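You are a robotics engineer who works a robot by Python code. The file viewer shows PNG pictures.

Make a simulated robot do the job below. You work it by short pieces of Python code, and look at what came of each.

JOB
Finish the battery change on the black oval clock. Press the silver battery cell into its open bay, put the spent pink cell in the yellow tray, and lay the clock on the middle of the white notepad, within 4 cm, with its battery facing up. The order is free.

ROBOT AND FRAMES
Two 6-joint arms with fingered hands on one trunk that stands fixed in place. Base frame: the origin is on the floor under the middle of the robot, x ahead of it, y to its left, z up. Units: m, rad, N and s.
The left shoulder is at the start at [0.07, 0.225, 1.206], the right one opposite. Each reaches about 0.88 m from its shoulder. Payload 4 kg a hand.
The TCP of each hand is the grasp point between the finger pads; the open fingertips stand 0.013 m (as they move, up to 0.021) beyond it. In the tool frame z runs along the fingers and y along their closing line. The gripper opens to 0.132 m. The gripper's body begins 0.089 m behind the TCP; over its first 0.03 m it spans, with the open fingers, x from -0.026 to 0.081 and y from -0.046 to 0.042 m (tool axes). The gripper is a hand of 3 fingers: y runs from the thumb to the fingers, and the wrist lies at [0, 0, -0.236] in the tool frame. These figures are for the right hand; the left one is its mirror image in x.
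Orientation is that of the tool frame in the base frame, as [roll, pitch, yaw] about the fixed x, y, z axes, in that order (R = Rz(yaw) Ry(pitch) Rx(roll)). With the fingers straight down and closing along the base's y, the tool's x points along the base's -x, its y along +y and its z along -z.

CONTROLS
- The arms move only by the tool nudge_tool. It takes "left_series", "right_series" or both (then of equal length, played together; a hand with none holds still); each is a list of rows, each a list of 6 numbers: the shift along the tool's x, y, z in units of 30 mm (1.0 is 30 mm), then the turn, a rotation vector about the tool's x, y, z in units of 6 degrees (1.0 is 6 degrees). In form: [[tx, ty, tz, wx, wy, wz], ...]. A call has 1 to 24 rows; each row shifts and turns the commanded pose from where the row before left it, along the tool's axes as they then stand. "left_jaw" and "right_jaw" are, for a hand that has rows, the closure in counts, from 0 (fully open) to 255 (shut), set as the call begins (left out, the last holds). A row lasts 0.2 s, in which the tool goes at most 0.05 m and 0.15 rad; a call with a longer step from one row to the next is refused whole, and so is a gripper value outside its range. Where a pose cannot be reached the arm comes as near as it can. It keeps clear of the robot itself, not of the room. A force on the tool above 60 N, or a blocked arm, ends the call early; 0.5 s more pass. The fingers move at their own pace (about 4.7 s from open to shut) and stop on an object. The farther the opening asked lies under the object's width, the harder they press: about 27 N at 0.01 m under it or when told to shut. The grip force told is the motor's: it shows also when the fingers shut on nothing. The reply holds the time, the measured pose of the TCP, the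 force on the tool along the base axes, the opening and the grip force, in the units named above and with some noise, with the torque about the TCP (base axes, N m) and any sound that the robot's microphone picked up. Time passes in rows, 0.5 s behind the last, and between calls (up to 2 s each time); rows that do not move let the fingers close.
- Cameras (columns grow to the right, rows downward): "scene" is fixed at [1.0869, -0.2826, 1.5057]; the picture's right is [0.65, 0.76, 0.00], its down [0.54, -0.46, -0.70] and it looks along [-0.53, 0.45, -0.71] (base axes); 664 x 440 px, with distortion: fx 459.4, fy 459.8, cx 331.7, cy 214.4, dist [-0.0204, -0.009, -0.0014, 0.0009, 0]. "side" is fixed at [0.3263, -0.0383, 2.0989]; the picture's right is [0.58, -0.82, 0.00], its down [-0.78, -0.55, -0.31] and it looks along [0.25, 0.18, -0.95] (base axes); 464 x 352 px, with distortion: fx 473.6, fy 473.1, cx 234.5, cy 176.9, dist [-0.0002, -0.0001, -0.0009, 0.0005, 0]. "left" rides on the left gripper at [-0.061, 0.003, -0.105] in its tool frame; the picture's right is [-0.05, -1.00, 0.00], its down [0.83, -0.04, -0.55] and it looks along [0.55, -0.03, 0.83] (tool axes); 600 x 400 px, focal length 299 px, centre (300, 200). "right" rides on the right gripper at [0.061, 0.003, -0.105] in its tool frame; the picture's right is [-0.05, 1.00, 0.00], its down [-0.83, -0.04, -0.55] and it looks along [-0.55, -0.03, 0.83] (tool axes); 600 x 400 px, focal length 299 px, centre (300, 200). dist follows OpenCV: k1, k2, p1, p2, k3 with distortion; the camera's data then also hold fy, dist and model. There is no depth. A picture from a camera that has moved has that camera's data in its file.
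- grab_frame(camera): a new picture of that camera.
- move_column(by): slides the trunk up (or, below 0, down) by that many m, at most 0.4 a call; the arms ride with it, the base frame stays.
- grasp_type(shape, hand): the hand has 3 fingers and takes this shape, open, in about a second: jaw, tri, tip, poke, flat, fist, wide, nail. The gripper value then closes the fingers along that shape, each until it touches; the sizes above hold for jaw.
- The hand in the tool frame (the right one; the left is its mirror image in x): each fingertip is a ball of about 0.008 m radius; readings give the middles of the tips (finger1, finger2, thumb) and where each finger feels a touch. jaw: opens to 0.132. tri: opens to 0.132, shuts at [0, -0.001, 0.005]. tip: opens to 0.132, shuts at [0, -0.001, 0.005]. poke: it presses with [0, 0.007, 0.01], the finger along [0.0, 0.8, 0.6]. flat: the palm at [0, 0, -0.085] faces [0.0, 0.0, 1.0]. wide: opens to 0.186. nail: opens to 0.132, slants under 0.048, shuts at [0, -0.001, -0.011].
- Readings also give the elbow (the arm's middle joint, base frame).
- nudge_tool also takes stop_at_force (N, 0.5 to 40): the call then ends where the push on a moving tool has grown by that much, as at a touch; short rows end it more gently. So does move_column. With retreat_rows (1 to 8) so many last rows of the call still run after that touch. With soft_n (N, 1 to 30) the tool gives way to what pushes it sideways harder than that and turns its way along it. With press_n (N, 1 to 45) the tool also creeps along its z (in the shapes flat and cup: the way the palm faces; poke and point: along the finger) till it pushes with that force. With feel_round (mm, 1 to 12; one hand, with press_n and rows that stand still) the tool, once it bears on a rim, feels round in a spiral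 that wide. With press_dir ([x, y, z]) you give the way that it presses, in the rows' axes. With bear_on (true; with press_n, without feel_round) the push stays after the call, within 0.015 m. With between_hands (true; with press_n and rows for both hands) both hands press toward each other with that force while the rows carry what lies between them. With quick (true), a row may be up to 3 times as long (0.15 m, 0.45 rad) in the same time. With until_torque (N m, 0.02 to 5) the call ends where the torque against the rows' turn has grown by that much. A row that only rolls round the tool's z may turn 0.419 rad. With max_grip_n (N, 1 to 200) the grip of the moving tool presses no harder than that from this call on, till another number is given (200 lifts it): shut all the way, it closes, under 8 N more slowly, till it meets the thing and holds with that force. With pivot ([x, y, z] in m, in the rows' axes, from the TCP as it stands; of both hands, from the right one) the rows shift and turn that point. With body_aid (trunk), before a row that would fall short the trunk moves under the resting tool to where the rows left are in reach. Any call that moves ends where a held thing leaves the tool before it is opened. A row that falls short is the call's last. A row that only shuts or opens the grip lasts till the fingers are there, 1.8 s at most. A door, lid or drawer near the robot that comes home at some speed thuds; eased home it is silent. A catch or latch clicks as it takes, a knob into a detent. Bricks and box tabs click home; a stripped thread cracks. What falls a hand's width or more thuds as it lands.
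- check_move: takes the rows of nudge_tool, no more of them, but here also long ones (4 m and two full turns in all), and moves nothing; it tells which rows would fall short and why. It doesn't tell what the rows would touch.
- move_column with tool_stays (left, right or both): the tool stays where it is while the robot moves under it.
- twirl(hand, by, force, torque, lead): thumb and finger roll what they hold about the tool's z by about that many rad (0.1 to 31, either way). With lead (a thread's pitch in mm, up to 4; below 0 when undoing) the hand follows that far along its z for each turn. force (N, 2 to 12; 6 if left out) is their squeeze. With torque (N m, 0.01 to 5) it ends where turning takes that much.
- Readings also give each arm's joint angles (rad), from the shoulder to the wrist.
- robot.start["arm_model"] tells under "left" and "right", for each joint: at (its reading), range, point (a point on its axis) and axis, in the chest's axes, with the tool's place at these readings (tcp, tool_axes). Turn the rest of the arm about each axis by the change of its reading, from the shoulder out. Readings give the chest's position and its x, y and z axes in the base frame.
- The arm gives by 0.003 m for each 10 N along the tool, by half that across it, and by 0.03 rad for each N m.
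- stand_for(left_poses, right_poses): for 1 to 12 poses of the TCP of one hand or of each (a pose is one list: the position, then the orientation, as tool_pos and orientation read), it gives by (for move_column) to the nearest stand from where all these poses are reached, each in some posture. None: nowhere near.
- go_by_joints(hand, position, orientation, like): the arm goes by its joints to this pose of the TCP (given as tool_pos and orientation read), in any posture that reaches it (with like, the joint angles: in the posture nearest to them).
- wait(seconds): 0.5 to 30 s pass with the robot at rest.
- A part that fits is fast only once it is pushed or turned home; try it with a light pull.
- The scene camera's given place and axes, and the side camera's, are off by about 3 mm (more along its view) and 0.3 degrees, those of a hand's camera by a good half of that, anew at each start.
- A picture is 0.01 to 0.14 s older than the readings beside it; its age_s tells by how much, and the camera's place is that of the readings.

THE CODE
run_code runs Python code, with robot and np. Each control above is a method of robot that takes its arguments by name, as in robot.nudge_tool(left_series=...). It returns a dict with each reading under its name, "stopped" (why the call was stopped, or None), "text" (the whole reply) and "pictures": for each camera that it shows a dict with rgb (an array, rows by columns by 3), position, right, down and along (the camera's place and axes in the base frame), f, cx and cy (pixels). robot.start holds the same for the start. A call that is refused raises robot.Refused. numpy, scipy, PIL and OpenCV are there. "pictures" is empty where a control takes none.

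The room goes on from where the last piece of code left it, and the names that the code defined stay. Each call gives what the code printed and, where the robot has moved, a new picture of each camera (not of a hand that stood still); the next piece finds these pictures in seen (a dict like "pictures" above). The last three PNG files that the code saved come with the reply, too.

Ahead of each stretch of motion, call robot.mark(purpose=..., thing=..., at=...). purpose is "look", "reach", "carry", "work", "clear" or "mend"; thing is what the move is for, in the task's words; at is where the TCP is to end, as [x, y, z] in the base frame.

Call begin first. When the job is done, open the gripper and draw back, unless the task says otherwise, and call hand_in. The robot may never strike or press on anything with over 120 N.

Request:
begin()

```text
The code runs in /workdir/runs/start0.
t: 0.0
left_tool_pos: [0.4348, 0.3705, 1.0633]
left_orientation: [3.135, -0.028, 3.133]
left_force: [0.2, -0.2, 0.0]
left_wrist_torque: [0.0, -0.03, 0.0]
left_opening: 0.1321
left_grasp_force: 0.1
left_shape: jaw
left_fingertips: [[-0.0114, 0.0733, 0.0051], [0.0124, 0.0739, 0.0055], [0.0001, -0.0748, 0.0042]]
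left_joint angles: [2.998, 0.763, 0.0, 2.032, -0.874, -1.119, 1.915]
left_elbow: [0.1343, 0.4446, 1.4307]
right_tool_pos: [0.6587, -0.2263, 0.9402]
right_orientation: [3.141, -0.001, -3.14]
right_force: [-0.2, 0.4, -0.3]
right_wrist_torque: [0.0, 0.02, -0.02]
right_opening: 0.1316
right_grasp_force: 0.1
right_shape: jaw
right_fingertips: [[0.0121, 0.0739, 0.0042], [-0.0123, 0.0744, 0.0047], [0.0007, -0.0747, 0.0034]]
right_joint angles: [2.119, 0.0, 0.0, 1.168, 0.0, -0.934, -1.571]
right_elbow: [0.3609, -0.2251, 1.3491]
trunk travel left (down, up): [-0.739, 0.101]
chest position: [0.0229, -0.0009, 1.2052]
chest axes: [[0.9998, -0.0001, -0.0192], [0.0001, 1.0, -0.0001], [0.0192, 0.0001, 0.9998]]
at 0 s; pictures: scene, right, left, side
```

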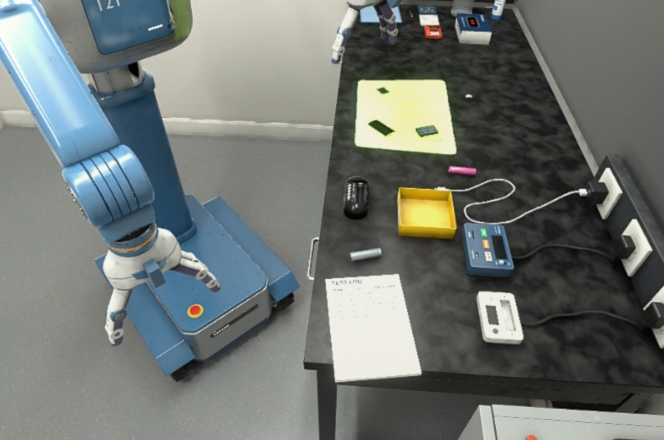

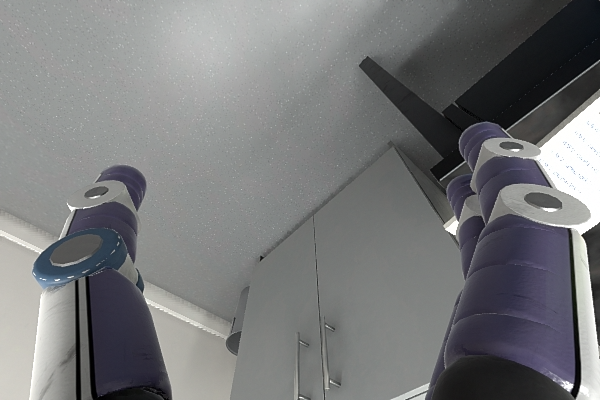

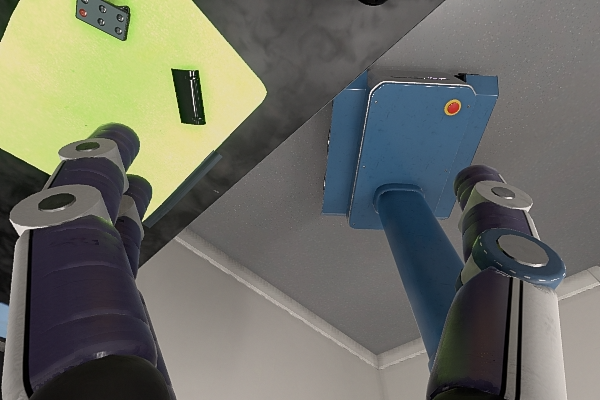

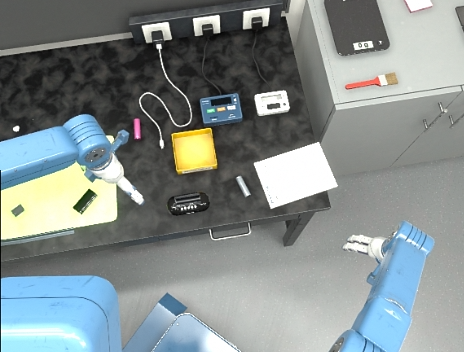

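```python
import cv2, json
from PIL import Image
S=robot.start
print(S.keys())
for k,v in S['pictures'].items():
    print(k,{a:(b if a!='rgb' else b.shape) for a,b in v.items()})
print(S['arm_model'])
def crop(p,box,s,name):
    im=Image.fromarray(p['rgb']).crop(box)
    im=im.resize((im.width*s,im.height*s),Image.BICUBIC); im.save(name)
crop(S['pictures']['scene'],(310,150,490,290),6,'a.png')
crop(S['pictures']['side'],(120,100,350,240),5,'b.png')
```

```text
dict_keys(['stopped', 'text', 't', 'left_tool_pos', 'left_orientation', 'left_force', 'left_wrist_torque', 'left_opening', 'left_grasp_force', 'left_shape', 'left_fingertips', 'left_joint angles', 'left_elbow', 'right_tool_pos', 'right_orientation', 'right_force', 'right_wrist_torque', 'right_opening', 'right_grasp_force', 'right_shape', 'right_fingertips', 'right_joint angles', 'right_elbow', 'trunk travel left (down, up)', 'chest position', 'chest axes', 'pictures', 'arm_model'])
scene {'position': array([ 1.0869, -0.2826,  1.5057]), 'right': array([0.6489, 0.7609, 0.    ]), 'down': array([ 0.5439, -0.4639, -0.6993]), 'along': array([-0.5321,  0.4538, -0.7148]), 'f': 459.4, 'cx': 331.7, 'cy': 214.4, 'fy': 459.8, 'dist': array([-0.0204, -0.009 , -0.0014,  0.0009,  0.    ]), 'model': 'radial', 'age_s': 0.032, 'rgb': (440, 664, 3)}
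right {'position': array([ 0.5967, -0.221 ,  1.0448]), 'right': array([ 5.200e-02,  9.986e-01, -2.000e-04]), 'down': array([ 0.8317, -0.0432,  0.5535]), 'along': array([ 0.5528, -0.0289, -0.8328]), 'f': 299.0, 'cx': 300.0, 'cy': 200.0, 'age_s': 0.023, 'rgb': (400, 600, 3)}
left {'position': array([0.4985, 0.3719, 1.1662]), 'right': array([ 0.0413, -0.9991, -0.0091]), 'down': array([-0.8162, -0.039 ,  0.5766]), 'along': array([-0.5763, -0.0165, -0.817 ]), 'f': 299.0, 'cx': 300.0, 'cy': 200.0, 'age_s': 0.031, 'rgb': (400, 600, 3)}
side {'position': array([ 0.3263, -0.0383,  2.0989]), 'right': array([ 0.5793, -0.8151,  0.    ]), 'down': array([-0.7754, -0.5511, -0.3084]), 'along': array([ 0.2514,  0.1786, -0.9513]), 'f': 473.6, 'cx': 234.5, 'cy': 176.9, 'fy': 473.1, 'dist': array([-0.0002, -0.0001, -0.0009,  0.0005,  0.    ]), 'model': 'radial', 'age_s': 0.021, 'rgb': (352, 464, 3)}
{'left': {'at': [2.99848, 0.76288, 0.0, 2.03226, -0.87441, -1.11823, 1.91463], 'range': [[-1.15192, 2.96706], [-0.40143, 2.56563], [0.0, 0.0], [0.03491, 2.51327], [-2.86234, 2.86234], [-2.00713, 2.00713], [-3.00197, 3.00197]], 'point': [[0.0469, 0.1549, 0.0014], [0.0469, 0.2249, 0.0014], [0.0555, 0.2918, 0.0708], [0.1055, 0.4478, 0.229], [0.2073, 0.4351, 0.203], [0.3906, 0.3687, 0.1101], [0.3912, 0.3691, 0.0551]], 'axis': [[0.0, -1.0, -0.0001], [-0.9923, 0.0, 0.1236], [0.0, 0.0, 0.0], [-0.0854, 0.7229, -0.6857], [-0.8488, 0.3076, 0.43], [-0.3455, -0.9383, -0.0107], [-0.0113, -0.0073, 0.9999]], 'slides': [False, False, False, False, False, False, False], 'tcp': [0.3932, 0.3704, -0.1262], 'tool_axes': [[-0.9999, 0.0092, -0.0112], [0.0091, 0.9999, 0.0074], [0.0113, 0.0073, -0.9999]]}, 'right': {'at': [2.11866, 0.0, 0.0, 1.16763, 0.0, -0.93393, -1.5708], 'range': [[-1.15192, 2.96706], [-0.40143, 2.56563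], [0.0, 0.0], [0.03491, 2.51327], [-2.86234, 2.86234], [-2.00713, 2.00713], [-3.00197, 3.00197]], 'point': [[0.0469, -0.1551, 0.0013], [0.0469, -0.2251, 0.0013], [0.1285, -0.2251, 0.0533], [0.3351, -0.2251, 0.1493], [0.4358, -0.2251, 0.1166], [0.6139, -0.2251, -0.0054], [0.6159, -0.2251, -0.0604]], 'axis': [[0.0, -1.0, -0.0001], [0.5371, 0.0001, -0.8435], [0.0, 0.0, 0.0], [0.0, 1.0, 0.0001], [0.825, 0.0001, -0.5652], [0.0, -1.0, 0.0], [0.0363, 0.0, -0.9993]], 'slides': [False, False, False, False, False, False, False], 'tcp': [0.6225, -0.2251, -0.2416], 'tool_axes': [[-0.9993, 0.0, -0.0363], [0.0, 1.0, 0.0], [0.0363, 0.0, -0.9993]]}}
at 0 s; pictures: a.png, b.png
```

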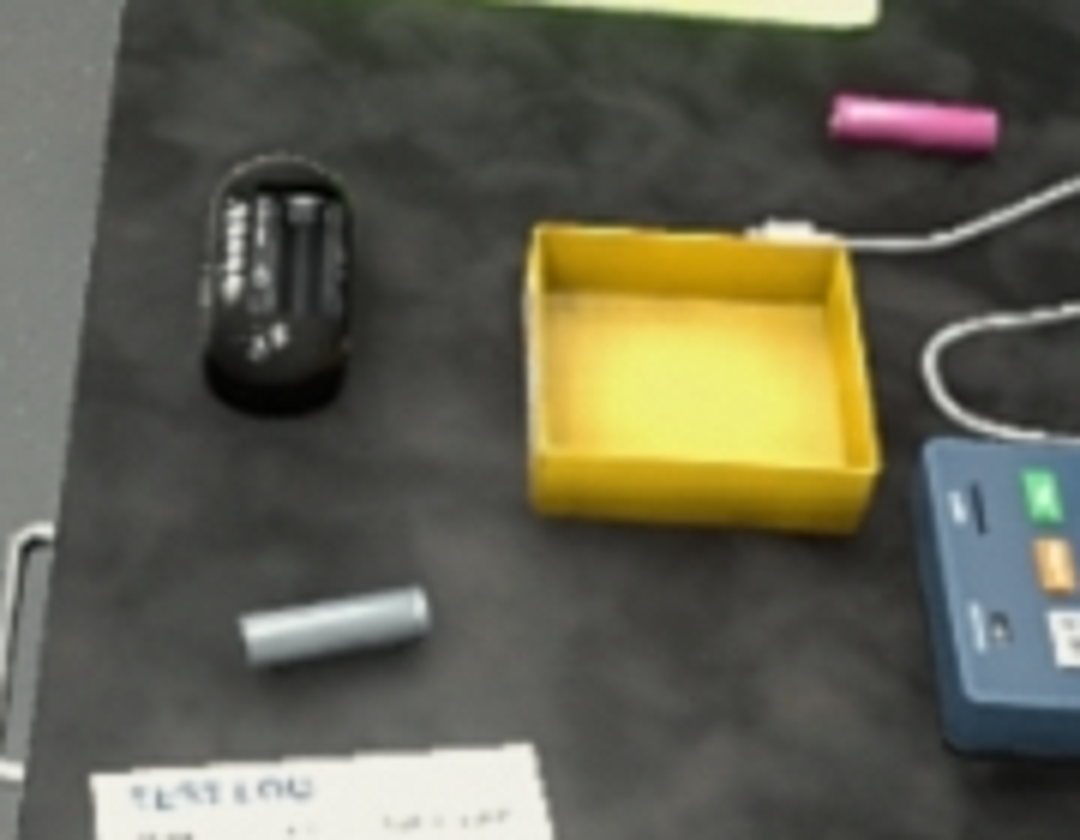

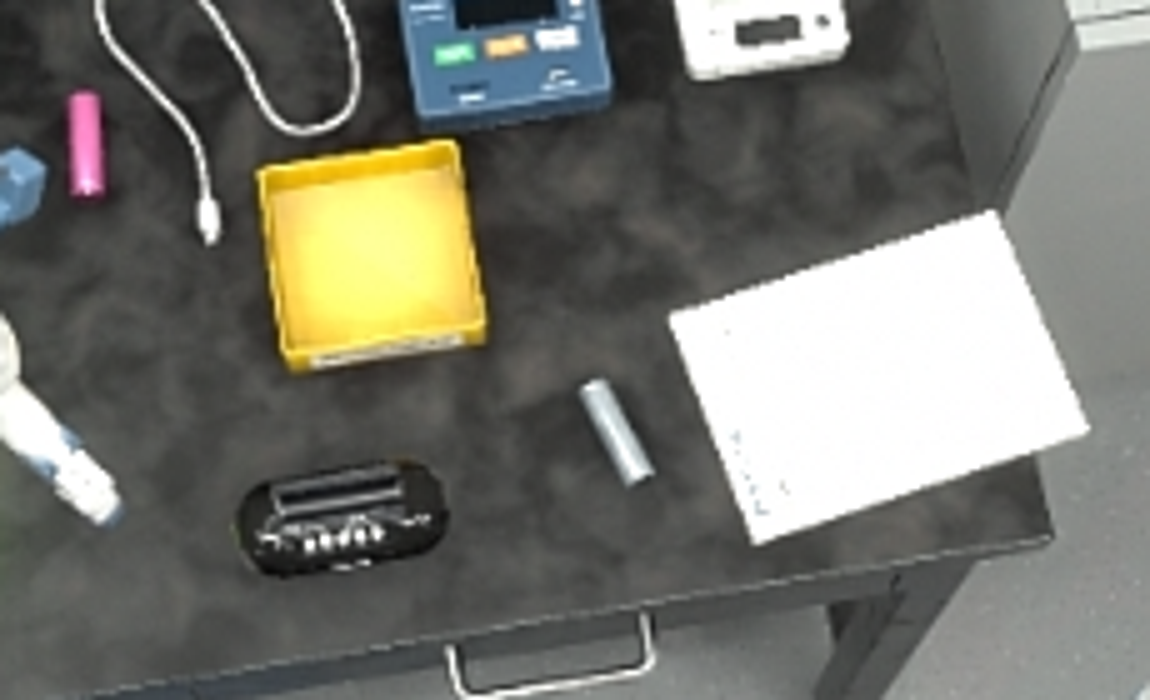

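```python
from scipy.spatial.transform import Rotation as Rot
def ray(p,u,v):
    K=np.array([[p['f'],0,p['cx']],[0,p.get('fy',p['f']),p['cy']],[0,0,1.]])
    d=np.array(p.get('dist',np.zeros(5)),float)
    x,y=cv2.undistortPoints(np.array([[[u,v]]],float),K,d)[0,0]
    r=np.array(p['right'])*x+np.array(p['down'])*y+np.array(p['along'])
    return np.array(p['position'],float),r/np.linalg.norm(r)
def proj(p,X):
    K=np.array([[p['f'],0,p['cx']],[0,p.get('fy',p['f']),p['cy']],[0,0,1.]])
    d=np.array(p.get('dist',np.zeros(5)),float)
    X=np.atleast_2d(X)-p['position']
    C=np.stack([X@p['right'],X@p['down'],X@p['along']],1)
    return cv2.projectPoints(C,np.zeros(3),np.zeros(3),K,d)[0][:,0]
def onz(p,u,v,z):
    o,r=ray(p,u,v); return o+r*(z-o[2])/r[2]
def tri(*obs):
    A=np.zeros((3,3));b=np.zeros(3);rs=[]
    for p,u,v in obs:
        o,r=ray(p,u,v);M=np.eye(3)-np.outer(r,r);A+=M;b+=M@o;rs.append((o,M))
    X=np.linalg.solve(A,b)
    return X,[float(np.linalg.norm(M@(X-o))) for o,M in rs]
def avg(cam,n=8):
    fs=[robot.grab_frame(camera=cam)['pictures'][cam] for i in range(n)]
    p=dict(fs[-1]); p['rgb']=np.mean([f['rgb'].astype(float) for f in fs],0).round().astype(np.uint8)
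    for k in ['position','right','down','along']: p[k]=np.mean([f[k] for f in fs],0)
    return p
def crop(p,box,s,name,gamma=1.0,grid=10):
    from PIL import ImageDraw
    a=(255*(p['rgb']/255.)**gamma).astype(np.uint8)
    im=Image.fromarray(a).crop(box)
    im=im.resize((im.width*s,im.height*s),Image.BICUBIC)
    d=ImageDraw.Draw(im)
    for u in range((box[0]//grid+1)*grid,box[2],grid):
        x=(u-box[0]+.5)*s; d.line([(x,0),(x,8)],fill=(255,0,0)); d.text((x+2,8),str(u),fill=(255,60,60))
    for v in range((box[1]//grid+1)*grid,box[3],grid):
        y=(v-box[1]+.5)*s; d.line([(0,y),(8,y)],fill=(255,0,0)); d.text((10,y-5),str(v),fill=(255,60,60))
    im.save(name)
np.set_printoptions(precision=4,suppress=True)
sc=avg('scene');sd=avg('side')
A=lambda x,y:(sc,310+x/6-.5,150+y/6-.5)
B=lambda x,y:(sd,120+x/5-.5,100+y/5-.5)
for n,a,b in [('silver end1',(248,643),(638,477)),('silver end2',(424,608),(593,384)),('pink1',(835,117),(87,195)),('pink2',(998,131),(85,93)),
 ('tray c1',(538,227),(287,352)),('tray c2',(845,242),(259,171)),('tray c3',(877,470),(456,142)),('tray c4',(533,455),(485,320)),('pad1',(92,775),(755,544)),('pad2',(531,744),(669,316))]:
    print(n,*tri(A(*a),B(*b)))
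print('pad3',*tri((sc,421,374),B(995,210))); print('pad4',*tri((sc,335.5,381),B(1089,430)))
print('desk corner',*tri((sc,304,362),B(1053,538)))
crop(sc,(335,168,380,225),18,'a.png',0.6,5)
crop(sd,(160,184,216,224),18,'b.png',0.6,5)
crop(sc,(295,235,440,395),6,'c.png')
```

```text
silver end1 [0.6534 0.1459 0.7608] [0.005175050205777165, 0.005175050205776953]
silver end2 [0.684  0.2004 0.7649] [0.004653387719576942, 0.004653387719576918]
pink1 [0.6043 0.5217 0.7623] [0.005150069740018267, 0.0051500697400180704]
pink2 [0.6556 0.5645 0.7645] [0.0054624703232960025, 0.005462470323295893]
tray c1 [0.5897 0.3529 0.7894] [0.004726528013871981, 0.004726528013872041]
tray c2 [0.6713 0.4376 0.7879] [0.004205315335613268, 0.004205315335613311]
tray c3 [0.7553 0.3528 0.7872] [0.004109721397145012, 0.004109721397145133]
tray c4 [0.6717 0.2685 0.7873] [0.007433328026912704, 0.007433328026912921]
pad1 [0.6606 0.0682 0.7595] [0.004258750551272106, 0.004258750551272189]
pad2 [0.7469 0.1892 0.7595] [0.004500493049136361, 0.00450049304913646]
pad3 [0.9199 0.0666 0.7554] [0.004718800885722508, 0.004718800885722337]
pad4 [ 0.8339 -0.0536  0.756 ] [0.003979643705952996, 0.003979643705952993]
desk corner [ 0.7686 -0.071   0.7475] [0.0035645015007968, 0.003564501500796692]
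at 0 s; pictures: a.png, b.png, c.png
```

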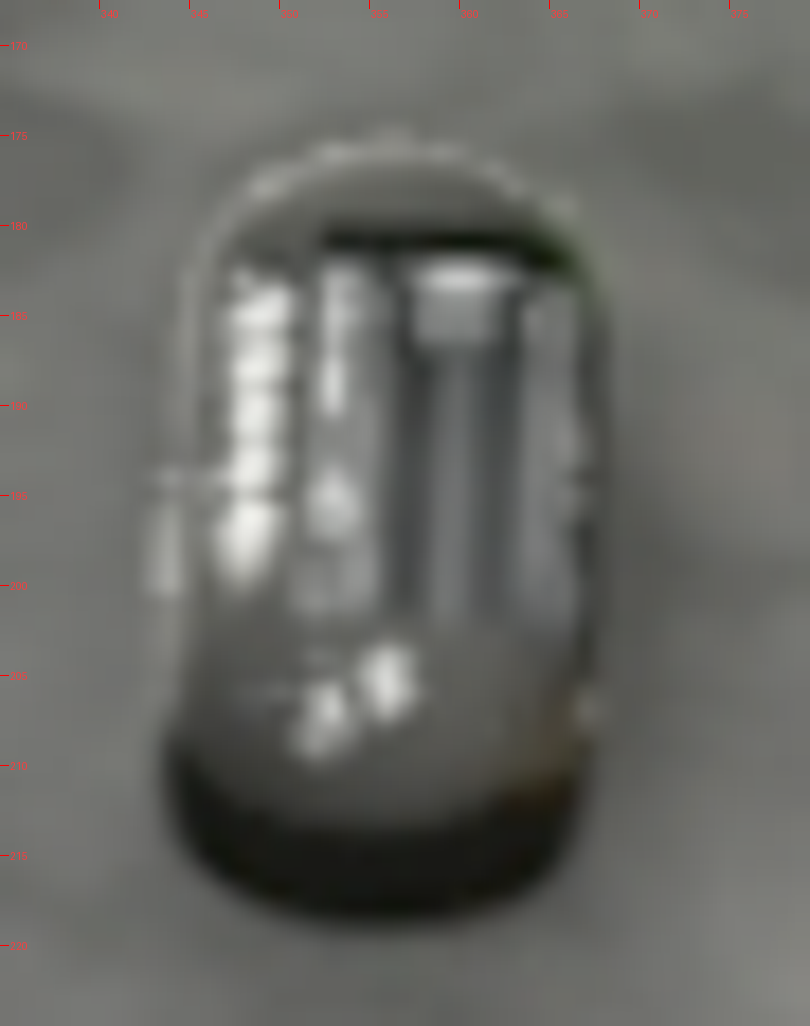

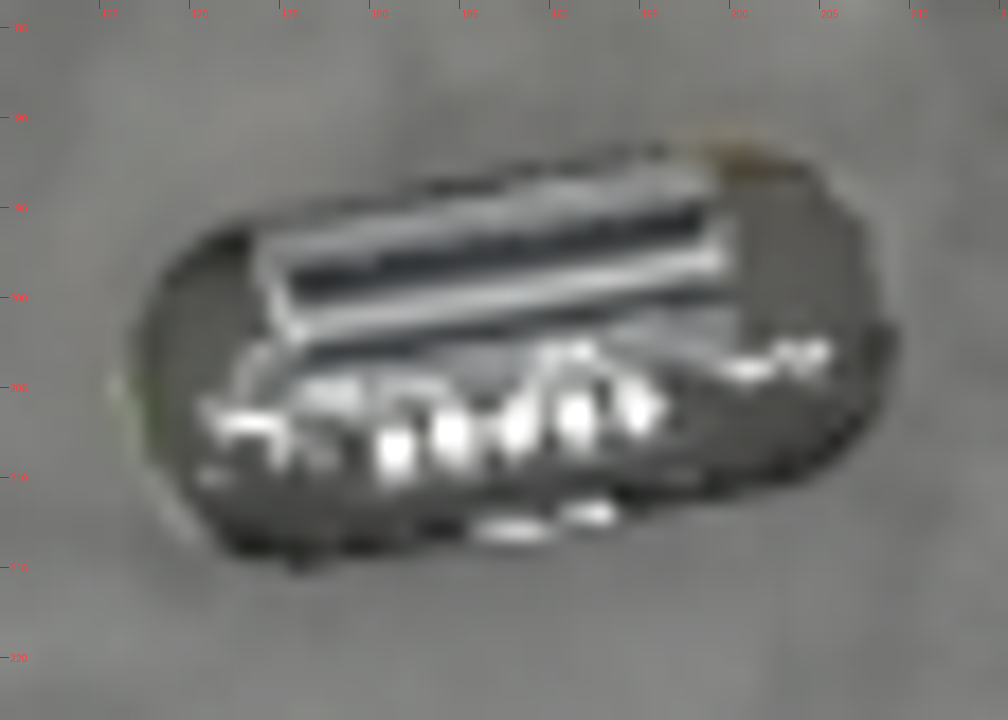

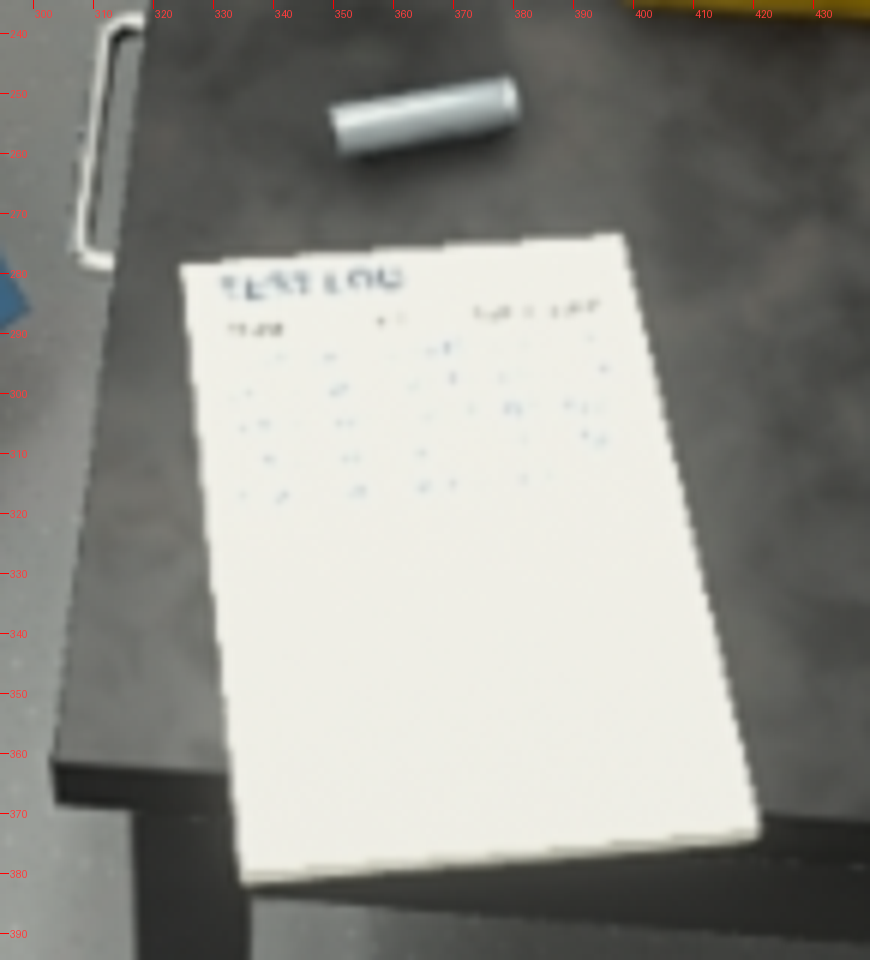

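```python
from scipy.optimize import least_squares
AM=S['arm_model']
def fk(hand,q,chest=None,axes=None,pts=False):
    m=AM[hand]; R=np.eye(3); t=np.zeros(3); P=[]
    for i in range(7):
        a=np.array(m['axis'][i]); p=np.array(m['point'][i])
        P.append(R@p+t)
        if np.linalg.norm(a)<.5: continue
        Ri=Rot.from_rotvec(a/np.linalg.norm(a)*(q[i]-m['at'][i])).as_matrix()
        t=R@(p-Ri@p)+t; R=R@Ri
    C=np.array(S['chest axes'] if axes is None else axes).T; c=np.array(S['chest position'] if chest is None else chest)
    pos=C@(R@np.array(m['tcp'])+t)+c; Rt=C@R@np.array(m['tool_axes']).T
    if pts: return pos,Rt,np.array([C@x+c for x in P])
    return pos,Rt
def eul(R): return Rot.from_matrix(R).as_euler('xyz')
def mat(e): return Rot.from_euler('xyz',e).as_matrix()
for h in ['left','right']:
    p,R=fk(h,S[h+'_joint angles']); print(p,eul(R),S[h+'_tool_pos'])
def ik(hand,pos,R,q0,dz=0):
    idx=[0,1,3,4,5,6]; c=np.array(S['chest position'])+[0,0,dz]
    rg=np.array(AM[hand]['range'])[idx]
    def full(x):
        q=np.zeros(7);q[idx]=x;return q
    def f(x):
        p,Rr=fk(hand,full(x),c); return np.r_[p-pos,0.2*Rot.from_matrix(Rr@R.T).as_rotvec()]
    x0=np.clip(np.array(q0)[idx],rg[:,0]+1e-4,rg[:,1]-1e-4)
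    s=least_squares(f,x0,bounds=(rg[:,0],rg[:,1]))
    q=full(s.x); return q,np.linalg.norm(s.fun),fk(hand,q,c,pts=True)[2]
R0=np.diag([-1.,1,-1])
def ori(yaw,tilt=0,tdir=0):
    # yaw: heading (deg) of the tool's -x ; tilt: fingers lean toward heading tdir
    ax=np.array([np.sin(np.radians(tdir)),-np.cos(np.radians(tdir)),0])
    return Rot.from_rotvec(ax*np.radians(tilt)).as_matrix()@Rot.from_euler('z',yaw,degrees=True).as_matrix()@R0
print(ori(0,20,0)[:,2])
a=lambda x,y:(sc,335+x/18-.5,168+y/18-.5)
b=lambda x,y:(sd,160+x/18-.5,184+y/18-.5)
for n,aa,bb in [('endL',(395,150),(135,400)),('endR',(380,825),(885,310)),('bay outer L',(575,245),(250,240)),('bay outer R',(570,640),(718,165)),('bay inner R',(295,615),(740,350))]:
    print(n,*tri(a(*aa),b(*bb)))
for dz in [0,-.1,-.15,-.2]:
  print('dz',dz); q=S['left_joint angles']
  for n,p,R in [('pink',[.63,.543,.765],ori(40,12,40)),('tray',[.672,.353,.768],ori(40,12,40)),('silver',[.669,.173,.765],ori(61)),('bay-46',[.585,.275,.785],ori(-46)),('silver',[.669,.173,.765],ori(61)),('bay134',[.585,.275,.785],ori(134))]:
    q,e,P=ik('left',np.array(p),R,q,dz); print(n,q,round(e,4),'elbow',P[3])
```

```text
[0.4134 0.3695 1.0713] [ 3.1346 -0.0091  3.1331] [0.4348, 0.3705, 1.0633]
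[ 0.6405 -0.2261  0.9518] [-3.1415  0.017  -3.1415] [0.6587, -0.2263, 0.9402]
[ 0.342   0.     -0.9397]
endL [0.4888 0.312  0.7812] [0.005005664609895235, 0.005005664609895265]
endR [0.5734 0.2281 0.7719] [0.0018736820460471322, 0.0018736820460471871]
bay outer L [0.5205 0.3134 0.7843] [0.0038977453123756416, 0.0038977453123756247]
bay outer R [0.5742 0.2605 0.7847] [0.0030965149969718647, 0.0030965149969718678]
bay inner R [0.5506 0.2374 0.7868] [0.004655996555192332, 0.004655996555192394]
dz 0
pink [ 1.4975  0.4919  0.      0.551  -0.0132 -0.7504  1.7906] 0.0 elbow [0.3511 0.3764 1.1549]
tray [ 1.6416  0.1758  0.      0.8381 -0.1982 -0.6295  2.2429] 0.0 elbow [0.3887 0.2805 1.1982]
silver [ 1.4888 -0.0828  0.      0.4956 -0.0081 -0.9936  2.7226] 0.0 elbow [0.3877 0.1974 1.1495]
bay-46 [ 1.8636  0.1153  0.      1.2773 -0.0602 -0.5854  0.7078] 0.0 elbow [0.3852 0.2612 1.2694]
silver [ 1.4888 -0.0828  0.      0.4956 -0.0081 -0.9936  2.7226] 0.0 elbow [0.3877 0.1974 1.1495]
bay134 [ 1.9408  0.2144  0.      1.5942  0.6835 -0.137   3.002 ] 0.0596 elbow [0.3745 0.2927 1.2916]
dz -0.1
pink [ 1.8552  0.5481  0.      0.8631 -0.2607 -0.7597  1.896 ] 0.0 elbow [0.3424 0.3921 1.1541]
tray [ 1.9174  0.1945  0.      1.0583 -0.2658 -0.6861  2.272 ] 0.0 elbow [0.3776 0.2864 1.1849]
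silver [ 1.8091 -0.0911  0.      0.825   0.0258 -0.9834  2.7099] 0.0 elbow [0.389  0.1947 1.1523]
bay-46 [ 2.1159  0.1278  0.      1.4193 -0.1033 -0.6958  0.7381] 0.0 elbow [0.3589 0.2652 1.2459]
silver [ 1.8091 -0.0911  0.      0.825   0.0258 -0.9834  2.7099] 0.0 elbow [0.389  0.1947 1.1523]
bay134 [ 2.2076  0.2346  0.      1.817   0.6822 -0.071   3.002 ] 0.079 elbow [0.3399 0.299  1.268 ]
dz -0.15
pink [ 1.9871  0.5646  0.      0.9261 -0.3442 -0.8196  1.9346] 0.0 elbow [0.3311 0.3966 1.1384]
tray [ 2.0299  0.1999  0.      1.1088 -0.2811 -0.7482  2.2723] 0.0 elbow [0.3665 0.2881 1.1688]
silver [ 1.9219 -0.0934  0.      0.887   0.0373 -1.034   2.7043] 0.0 elbow [0.3817 0.194  1.1379]
bay-46 [ 2.2268  0.1309  0.      1.4496 -0.1139 -0.7765  0.7456] 0.0 elbow [0.3415 0.2661 1.2269]
silver [ 1.9219 -0.0934  0.      0.887   0.0373 -1.034   2.7043] 0.0 elbow [0.3817 0.194  1.1379]
bay134 [ 2.3363  0.2225  0.      1.9127  0.7087 -0.0339  3.002 ] 0.0915 elbow [0.3174 0.2952 1.252 ]
dz -0.2
pink [ 2.0975  0.5715  0.      0.9506 -0.3987 -0.8994  1.9556] 0.0 elbow [0.3194 0.3985 1.1161]
tray [ 2.1278  0.202   0.      1.1278 -0.2861 -0.8268  2.2645] 0.0 elbow [0.3539 0.2888 1.1472]
silver [ 2.016  -0.0942  0.      0.9088  0.0453 -1.1061  2.7005] 0.0 elbow [0.3726 0.1937 1.1169]
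bay-46 [ 2.3262  0.1314  0.      1.4543 -0.1177 -0.8711  0.7483] 0.0 elbow [0.3232 0.2663 1.203 ]
silver [ 2.016  -0.0942  0.      0.9088  0.0453 -1.1061  2.7005] 0.0 elbow [0.3726 0.1937 1.1169]
bay134 [ 2.4625  0.1945  0.      1.9953  0.7486 -0.0045  3.002 ] 0.1053 elbow [0.2919 0.2864 1.233 ]
at 0 s; pictures: none, as the robot has not moved
```

```python
r=robot.grab_frame(camera='left'); print(r['text'])
from PIL import ImageDraw
def overlay(p,box,s,name,pts=(),lines=(),gamma=1.0,grid=10):
    crop(p,box,s,name,gamma,grid); im=Image.open(name); d=ImageDraw.Draw(im)
    T=lambda X:[((u-box[0]+.5)*s,(v-box[1]+.5)*s) for u,v in proj(p,np.array(X,float))]
    if len(pts):
        for x,y in T(pts): d.ellipse([x-3,y-3,x+3,y+3],outline=(0,255,0))
    for L in lines: d.line(T(L),fill=(0,255,255))
    im.save(name)
tips=[]
for h in ['left','right']:
    R=mat(S[h+'_orientation']); tips+= [R@np.array(t)+S[h+'_tool_pos'] for t in S[h+'_fingertips']]
overlay(sc,(90,230,240,360),6,'a.png',tips)
overlay(sc,(320,0,420,80),8,'b.png',tips)
overlay(sd,(60,110,440,300),3,'c.png',tips,grid=20)
```

```text
taken
at 0 s; pictures: a.png, b.png, c.png
```

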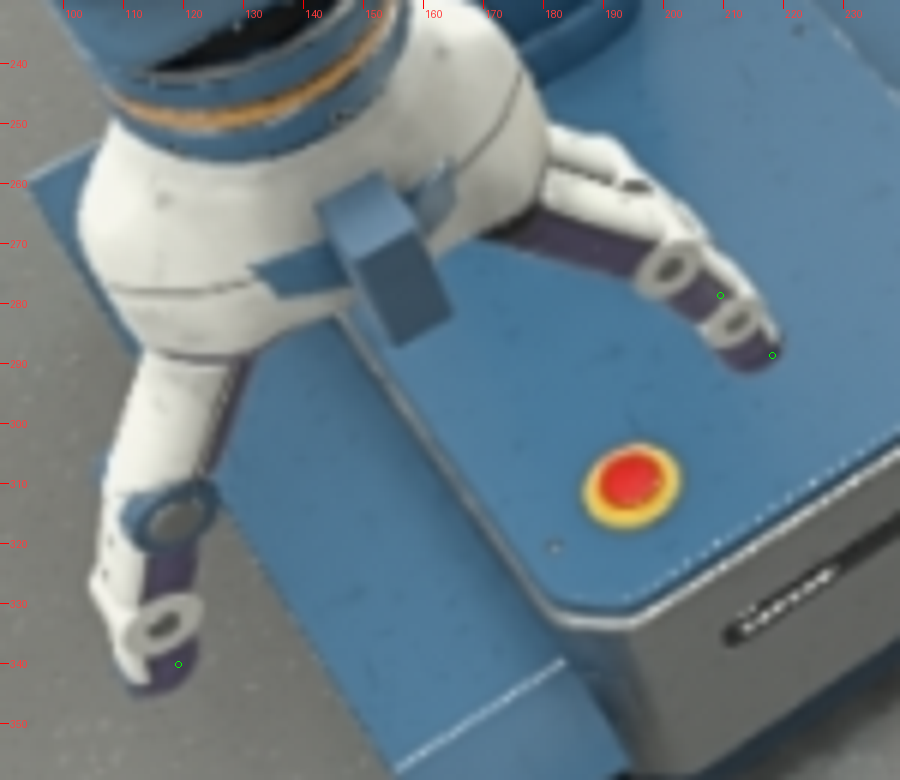

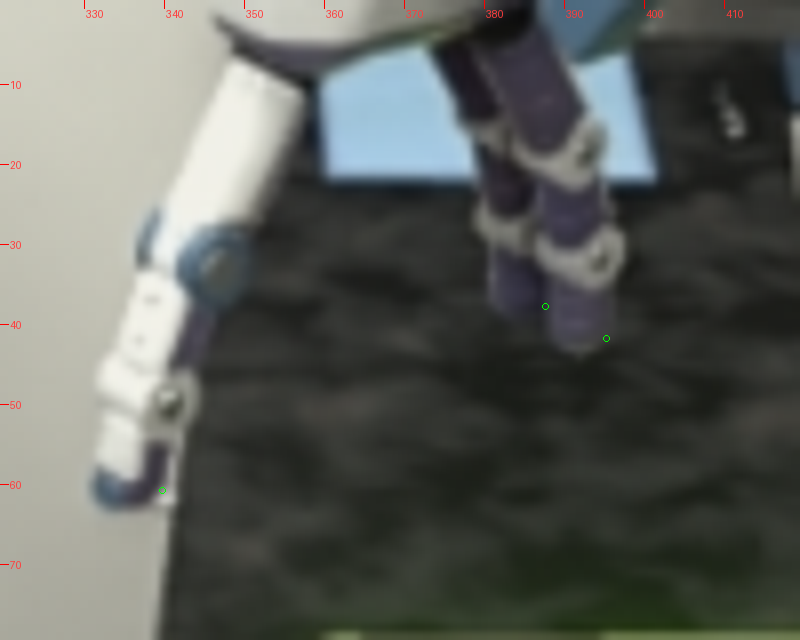

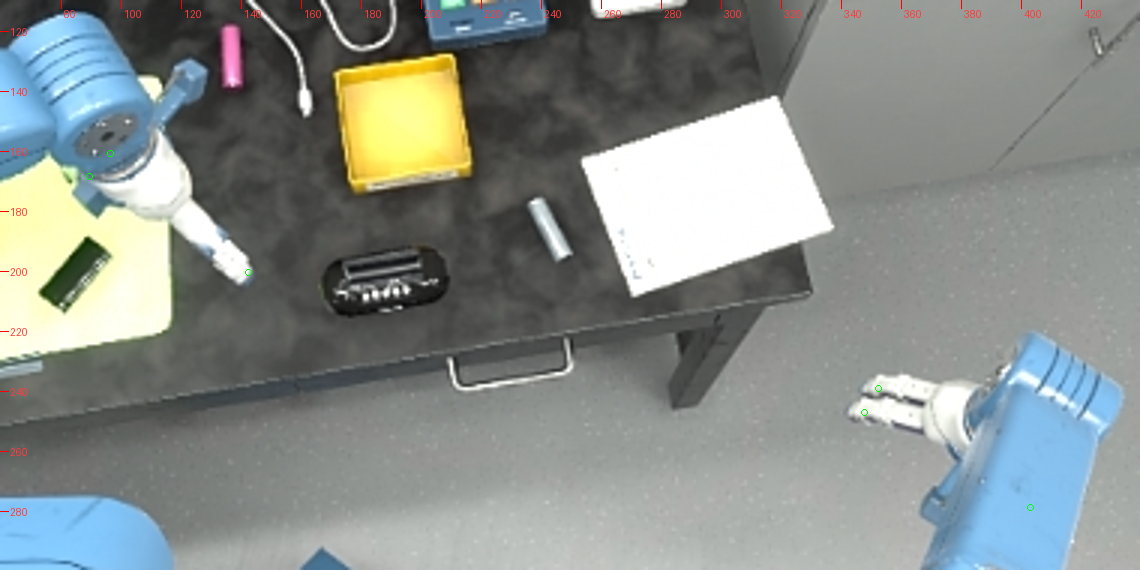

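```python
from scipy.spatial.transform import Slerp
from scipy.interpolate import CubicSpline
cur={'p':np.array(S['left_tool_pos']),'R':mat(S['left_orientation'])}
def rows_from(poses,p=None,R=None):
    p=cur['p'] if p is None else p; R=cur['R'] if R is None else R; out=[]
    for P,Q in poses:
        out.append([float(x) for x in np.r_[R.T@(P-p)/.03,np.degrees(Rot.from_matrix(R.T@Q).as_rotvec())/6]]); p,R=P,Q
    return out
def path(P,Q=None,n=10,ctrl=(),ease=True,rot=(0,1),p=None,R=None):
    # Bezier path with eased timing
    p=cur['p'] if p is None else p; R=cur['R'] if R is None else R
    Q=R if Q is None else Q
    C=[np.array(c,float) for c in [p,*ctrl,P]]; sl=Slerp([0,1],Rot.from_matrix([R,Q])); out=[]
    for i in range(1,n+1):
        t=i/n; s=(0.35*t+0.65*(3*t*t-2*t**3)) if ease else t
        c=C
        while len(c)>1: c=[(1-s)*a+s*b for a,b in zip(c,c[1:])]
        out.append((c[0],sl(np.clip((s-rot[0])/(rot[1]-rot[0]),0,1)).as_matrix()))
    return out
LOG=[]
def go(poses,show=True,**kw):
    r=robot.nudge_tool(left_series=rows_from(poses),**kw); LOG.append(r)
    if r['stopped'] or 'press_n' in kw or 'soft_n' in kw:
        cur['p']=np.array(r['left_tool_pos']); cur['R']=mat(r['left_orientation'])
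    else: cur['p'],cur['R']=poses[-1]
    if show: print('\n'.join(l for l in r['text'].split('\n') if not l.startswith(('right','trunk','left_elbow','chest axes'))));print('cmd',poses[-1][0],eul(poses[-1][1]))
    return r
pad=np.mean([[0.6606,0.0682,0.7595],[0.7469,0.1892,0.7595],[0.9199,0.0666,0.7554],[0.8339,-0.0536,0.756]],0);print(pad)
for tl in [0,5,10]:
    print(tl,robot.check_move(left_series=rows_from(path([.625,.543,.83],ori(40,tl,40),4)+[(np.array([.625,.543,.765]),ori(40,tl,40))]))['text'])
for tl in [15,20,25,30]:
    print(tl,robot.check_move(left_series=rows_from(path([.785,.068,.82],ori(-25,tl,-25),4)+[(np.array([.785,.068,.775]),ori(-25,tl,-25))]))['text'])
    print(robot.stand_for(left_poses=[[.625,.543,.765,*eul(ori(40))],[.669,.173,.765,*eul(ori(61))],[.785,.068,.775,*eul(ori(-25,tl,-25))]]))
crop(sc,(342,238,392,272),18,'a.png',1,5)
crop(sd,(226,168,262,204),18,'b.png',1,5)
crop(sc,(440,158,485,185),18,'c.png',1,5)
```

```text
[0.7903 0.0676 0.7576]
0 left hand would fall short: row 4, 5 (row 4: the arm is stretched; short by 0.012 m and 0.017 rad; the last pose is in reach with the trunk moved by -0.15 m; with body_aid the robot looks for a place from which the rows are in reach)
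left fingertips at the last pose, as now bent (base frame): [[0.586, 0.608, 0.761], [0.568, 0.592, 0.761], [0.673, 0.486, 0.763]]
5 left hand would fall short: row 5 (row 5: the arm is stretched; short by 0.022 m and 0.0 rad; the last pose is in reach with the trunk moved by -0.05 m; with body_aid the robot looks for a place from which the rows are in reach)
left fingertips at the last pose, as now bent (base frame): [[0.587, 0.608, 0.762], [0.568, 0.592, 0.76], [0.673, 0.486, 0.763]]
10 every row is in reach
left fingertips at the last pose, as now bent (base frame): [[0.587, 0.608, 0.763], [0.569, 0.593, 0.759], [0.673, 0.486, 0.763]]
15 left hand would fall short: row 4, 5 (row 4: the arm is stretched; short by 0.061 m and 0.07 rad; no clear posture reaches the last pose from here; with body_aid the robot looks for a place from which the rows are in reach)
left fingertips at the last pose, as now bent (base frame): [[0.828, 0.13, 0.776], [0.807, 0.14, 0.77], [0.754, 0.0, 0.773]]
{'stopped': None, 'text': 'by: None', 'by': None, 'pictures': {}}
20 left hand would fall short: row 4, 5 (row 4: the arm is stretched; short by 0.039 m and 0.035 rad; no clear posture reaches the last pose from here; with body_aid the robot looks for a place from which the rows are in reach)
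left fingertips at the last pose, as now bent (base frame): [[0.828, 0.13, 0.777], [0.807, 0.139, 0.769], [0.754, 0.0, 0.773]]
{'stopped': None, 'text': 'by: None', 'by': None, 'pictures': {}}
25 left hand would fall short: row 4, 5 (row 4: the arm is stretched; short by 0.018 m and 0.017 rad; the last pose is in reach with the trunk moved by -0.1 m; with body_aid the robot looks for a place from which the rows are in reach)
left fingertips at the last pose, as now bent (base frame): [[0.828, 0.13, 0.778], [0.808, 0.139, 0.768], [0.755, -0.001, 0.773]]
{'stopped': None, 'text': 'by: None', 'by': None, 'pictures': {}}
30 left hand would fall short: row 5 (row 5: the arm is stretched; short by 0.034 m and 0.0 rad; the last pose is in reach with the trunk moved by -0.05 m; with body_aid the robot looks for a place from which the rows are in reach)
left fingertips at the last pose, as now bent (base frame): [[0.828, 0.13, 0.779], [0.809, 0.139, 0.767], [0.755, -0.001, 0.774]]
{'stopped': None, 'text': 'by: None', 'by': None, 'pictures': {}}
at 0 s; pictures: scene, side, a.png, b.png, c.png
```

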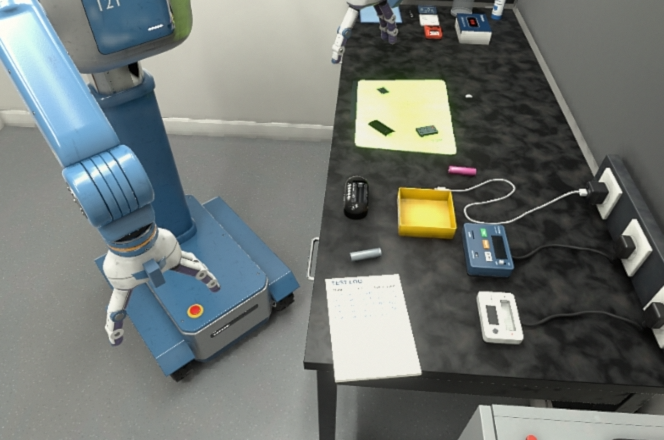

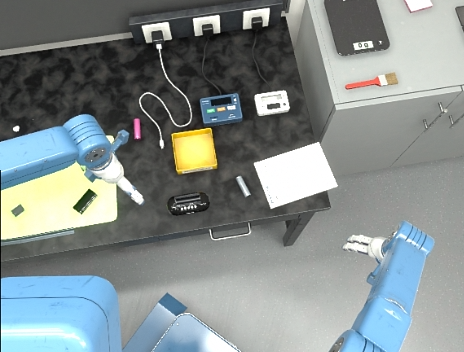

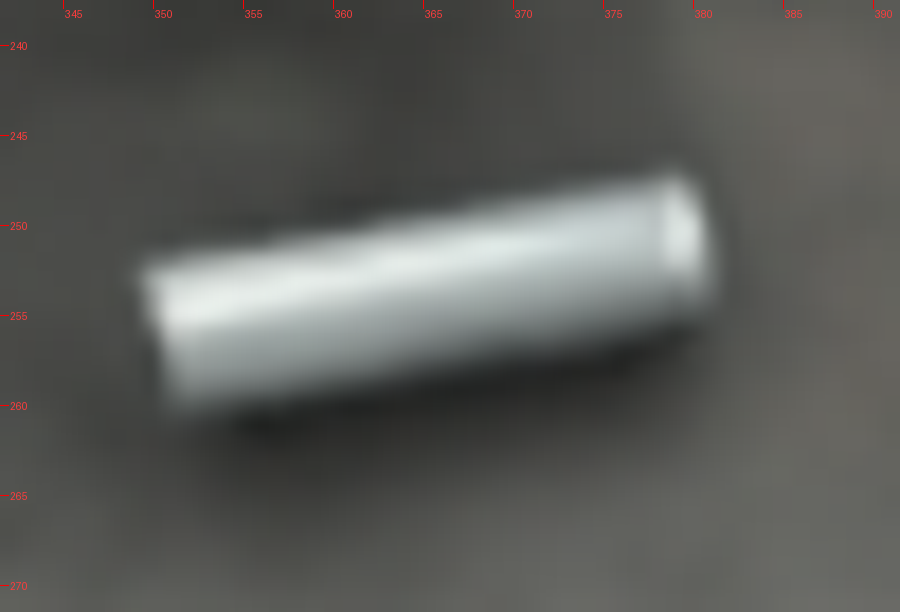

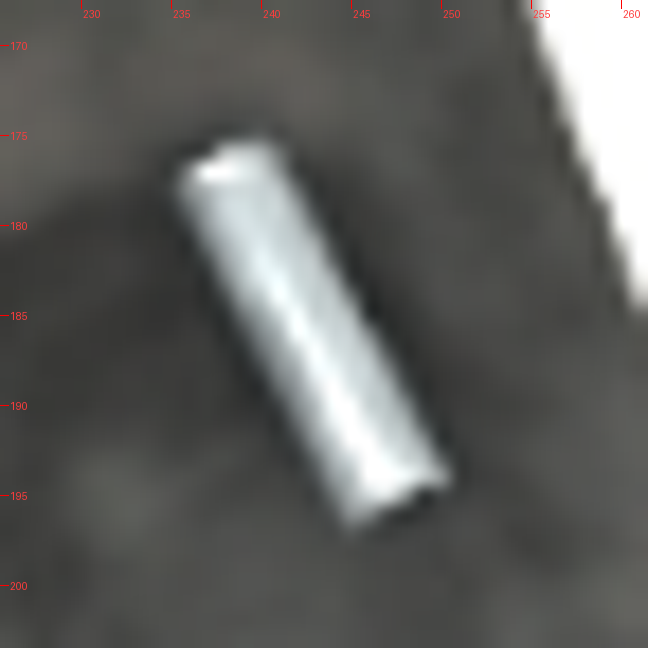

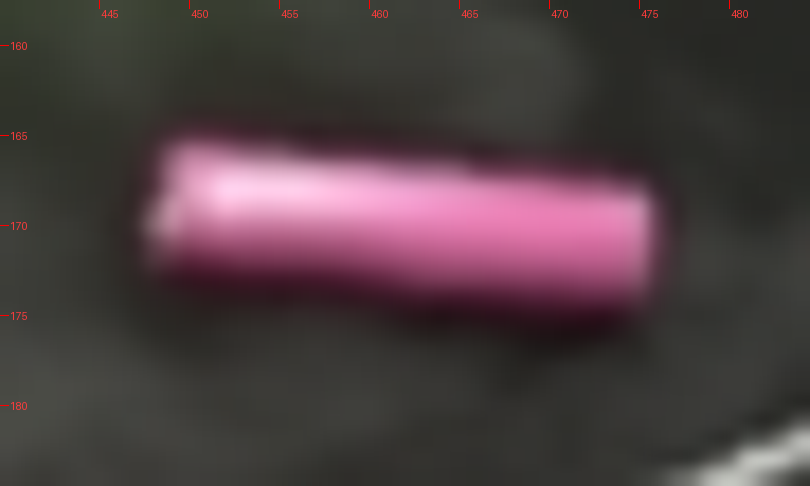

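```python
L0=avg('left')
robot.mark(purpose='reach',thing='spent pink cell',at=[0.63,0.543,0.768])
r=robot.move_column(by=-0.14); print(r['text'])
cur['p']=np.array(r['left_tool_pos']); cur['R']=mat(r['left_orientation'])
L1=avg('left')
Rp=ori(40,7,40); pre=np.array([.63,.543,.768])-0.06*Rp[:,2]
ps=path(pre,Rp,14,ctrl=[[.60,.525,.92]],rot=(0,.9))
ck=robot.check_move(left_series=rows_from(ps+[(np.array([.63,.543,.765]),Rp)]))['text'];print(ck)
if ck.startswith('every'):
    r=go(ps,left_jaw=165)
```

```text
t: 2.3
left_tool_pos: [0.4342, 0.3707, 0.9246]
left_orientation: [3.132, -0.026, 3.133]
left_force: [-0.1, -0.4, 0.2]
left_wrist_torque: [0.02, -0.02, -0.03]
left_opening: 0.1321
left_grasp_force: 0.0
left_shape: jaw
left_fingertips: [[-0.0114, 0.0733, 0.0051], [0.0124, 0.0739, 0.0055], [0.0001, -0.0748, 0.0042]]
left_joint angles: [2.986, 0.744, 0.0, 2.021, -0.857, -1.108, 1.902]
left_elbow: [0.136, 0.4419, 1.296]
right_tool_pos: [0.6588, -0.2257, 0.7996]
right_orientation: [3.141, -0.003, -3.14]
right_force: [0.7, -0.4, 0.2]
right_wrist_torque: [-0.03, -0.02, 0.04]
right_opening: 0.1316
right_grasp_force: 0.0
right_shape: jaw
right_fingertips: [[0.0121, 0.0739, 0.0042], [-0.0123, 0.0744, 0.0047], [0.0007, -0.0747, 0.0034]]
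right_joint angles: [2.11, 0.0, 0.0, 1.148, 0.0, -0.946, -1.571]
right_elbow: [0.3612, -0.2264, 1.207]
trunk travel left (down, up): [-0.599, 0.241]
chest position: [0.0195, -0.001, 1.0656]
chest axes: [[0.9998, -0.0001, -0.0188], [0.0001, 1.0, 0.0002], [0.0188, -0.0002, 0.9998]]
every row is in reach
left fingertips at the last pose, as now bent (base frame): [[0.591, 0.607, 0.761], [0.573, 0.592, 0.758], [0.678, 0.485, 0.761]]
t: 6.2
left_tool_pos: [0.6238, 0.5372, 0.8274]
left_orientation: [-3.137, 0.119, -2.444]
left_force: [-0.3, 0.6, 0.4]
left_wrist_torque: [0.02, 0.02, -0.01]
left_opening: 0.0463
left_grasp_force: 0.1
left_shape: jaw
left_fingertips: [[-0.012, 0.0309, 0.0047], [0.013, 0.0305, 0.0047], [-0.0003, -0.0326, 0.0033]]
left_joint angles: [2.166, 0.606, 0.0, 0.997, -0.4, -0.977, 1.934]
left joints allow a turn about the tool's z of: [4.887, -1.047]
chest position: [0.0198, -0.0008, 1.0656]
cmd [0.6244 0.5383 0.8276] [-3.1416  0.1222 -2.4435]
at 6 s; pictures: scene, right, left, side
```

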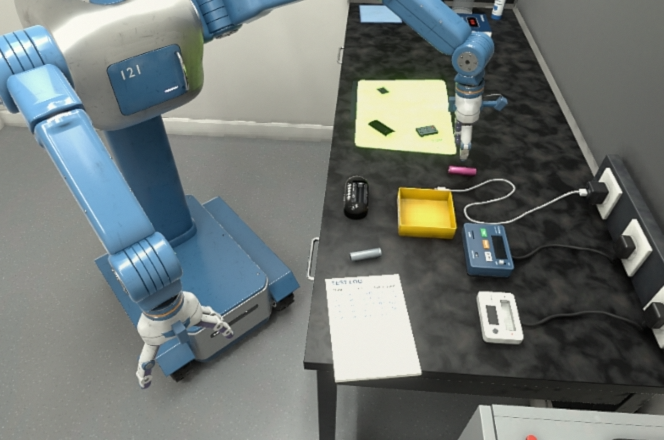

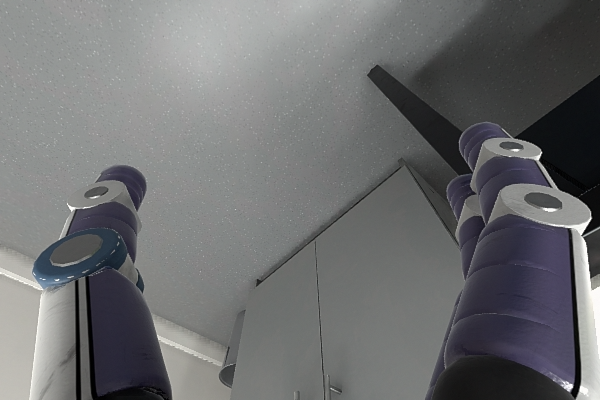

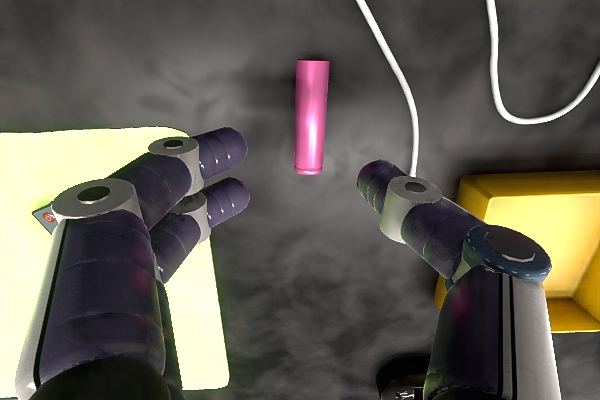

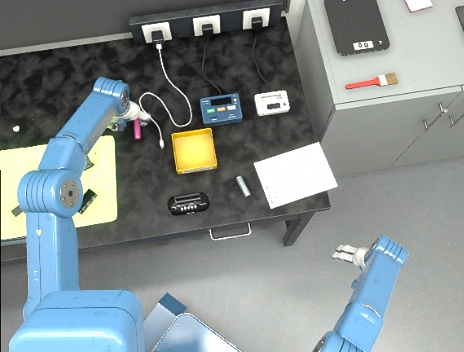

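```python
L2=avg('left'); sc2=avg('scene'); sd2=avg('side')
crop(L2,(270,45,355,190),7,'a.png')
crop(L1,(0,0,600,400),2,'b.png',0.7,50)
crop(L2,(0,0,600,400),2,'c.png',0.7,50)
for z in [.755,.76,.765,.77]:
    e1=onz(L2,312.8,62,z);e2=onz(L2,307.5,169,z);print(z,e1,e2,np.linalg.norm(e1-e2),np.linalg.norm(onz(L2,296.5,63,z)-onz(L2,329,63,z)))
```

```text
0.755 [0.6589 0.5608 0.755 ] [0.6109 0.5191 0.755 ] 0.06356177919588622 0.018141900174872428
0.76 [0.6589 0.5611 0.76  ] [0.6122 0.5205 0.76  ] 0.061827960887214956 0.017647031102999207
0.765 [0.6588 0.5614 0.765 ] [0.6135 0.522  0.765 ] 0.06009414257854385 0.017152162031125986
0.77 [0.6588 0.5617 0.77  ] [0.6148 0.5234 0.77  ] 0.05836032426987258 0.01665729295925269
at 6 s; pictures: a.png, b.png, c.png
```

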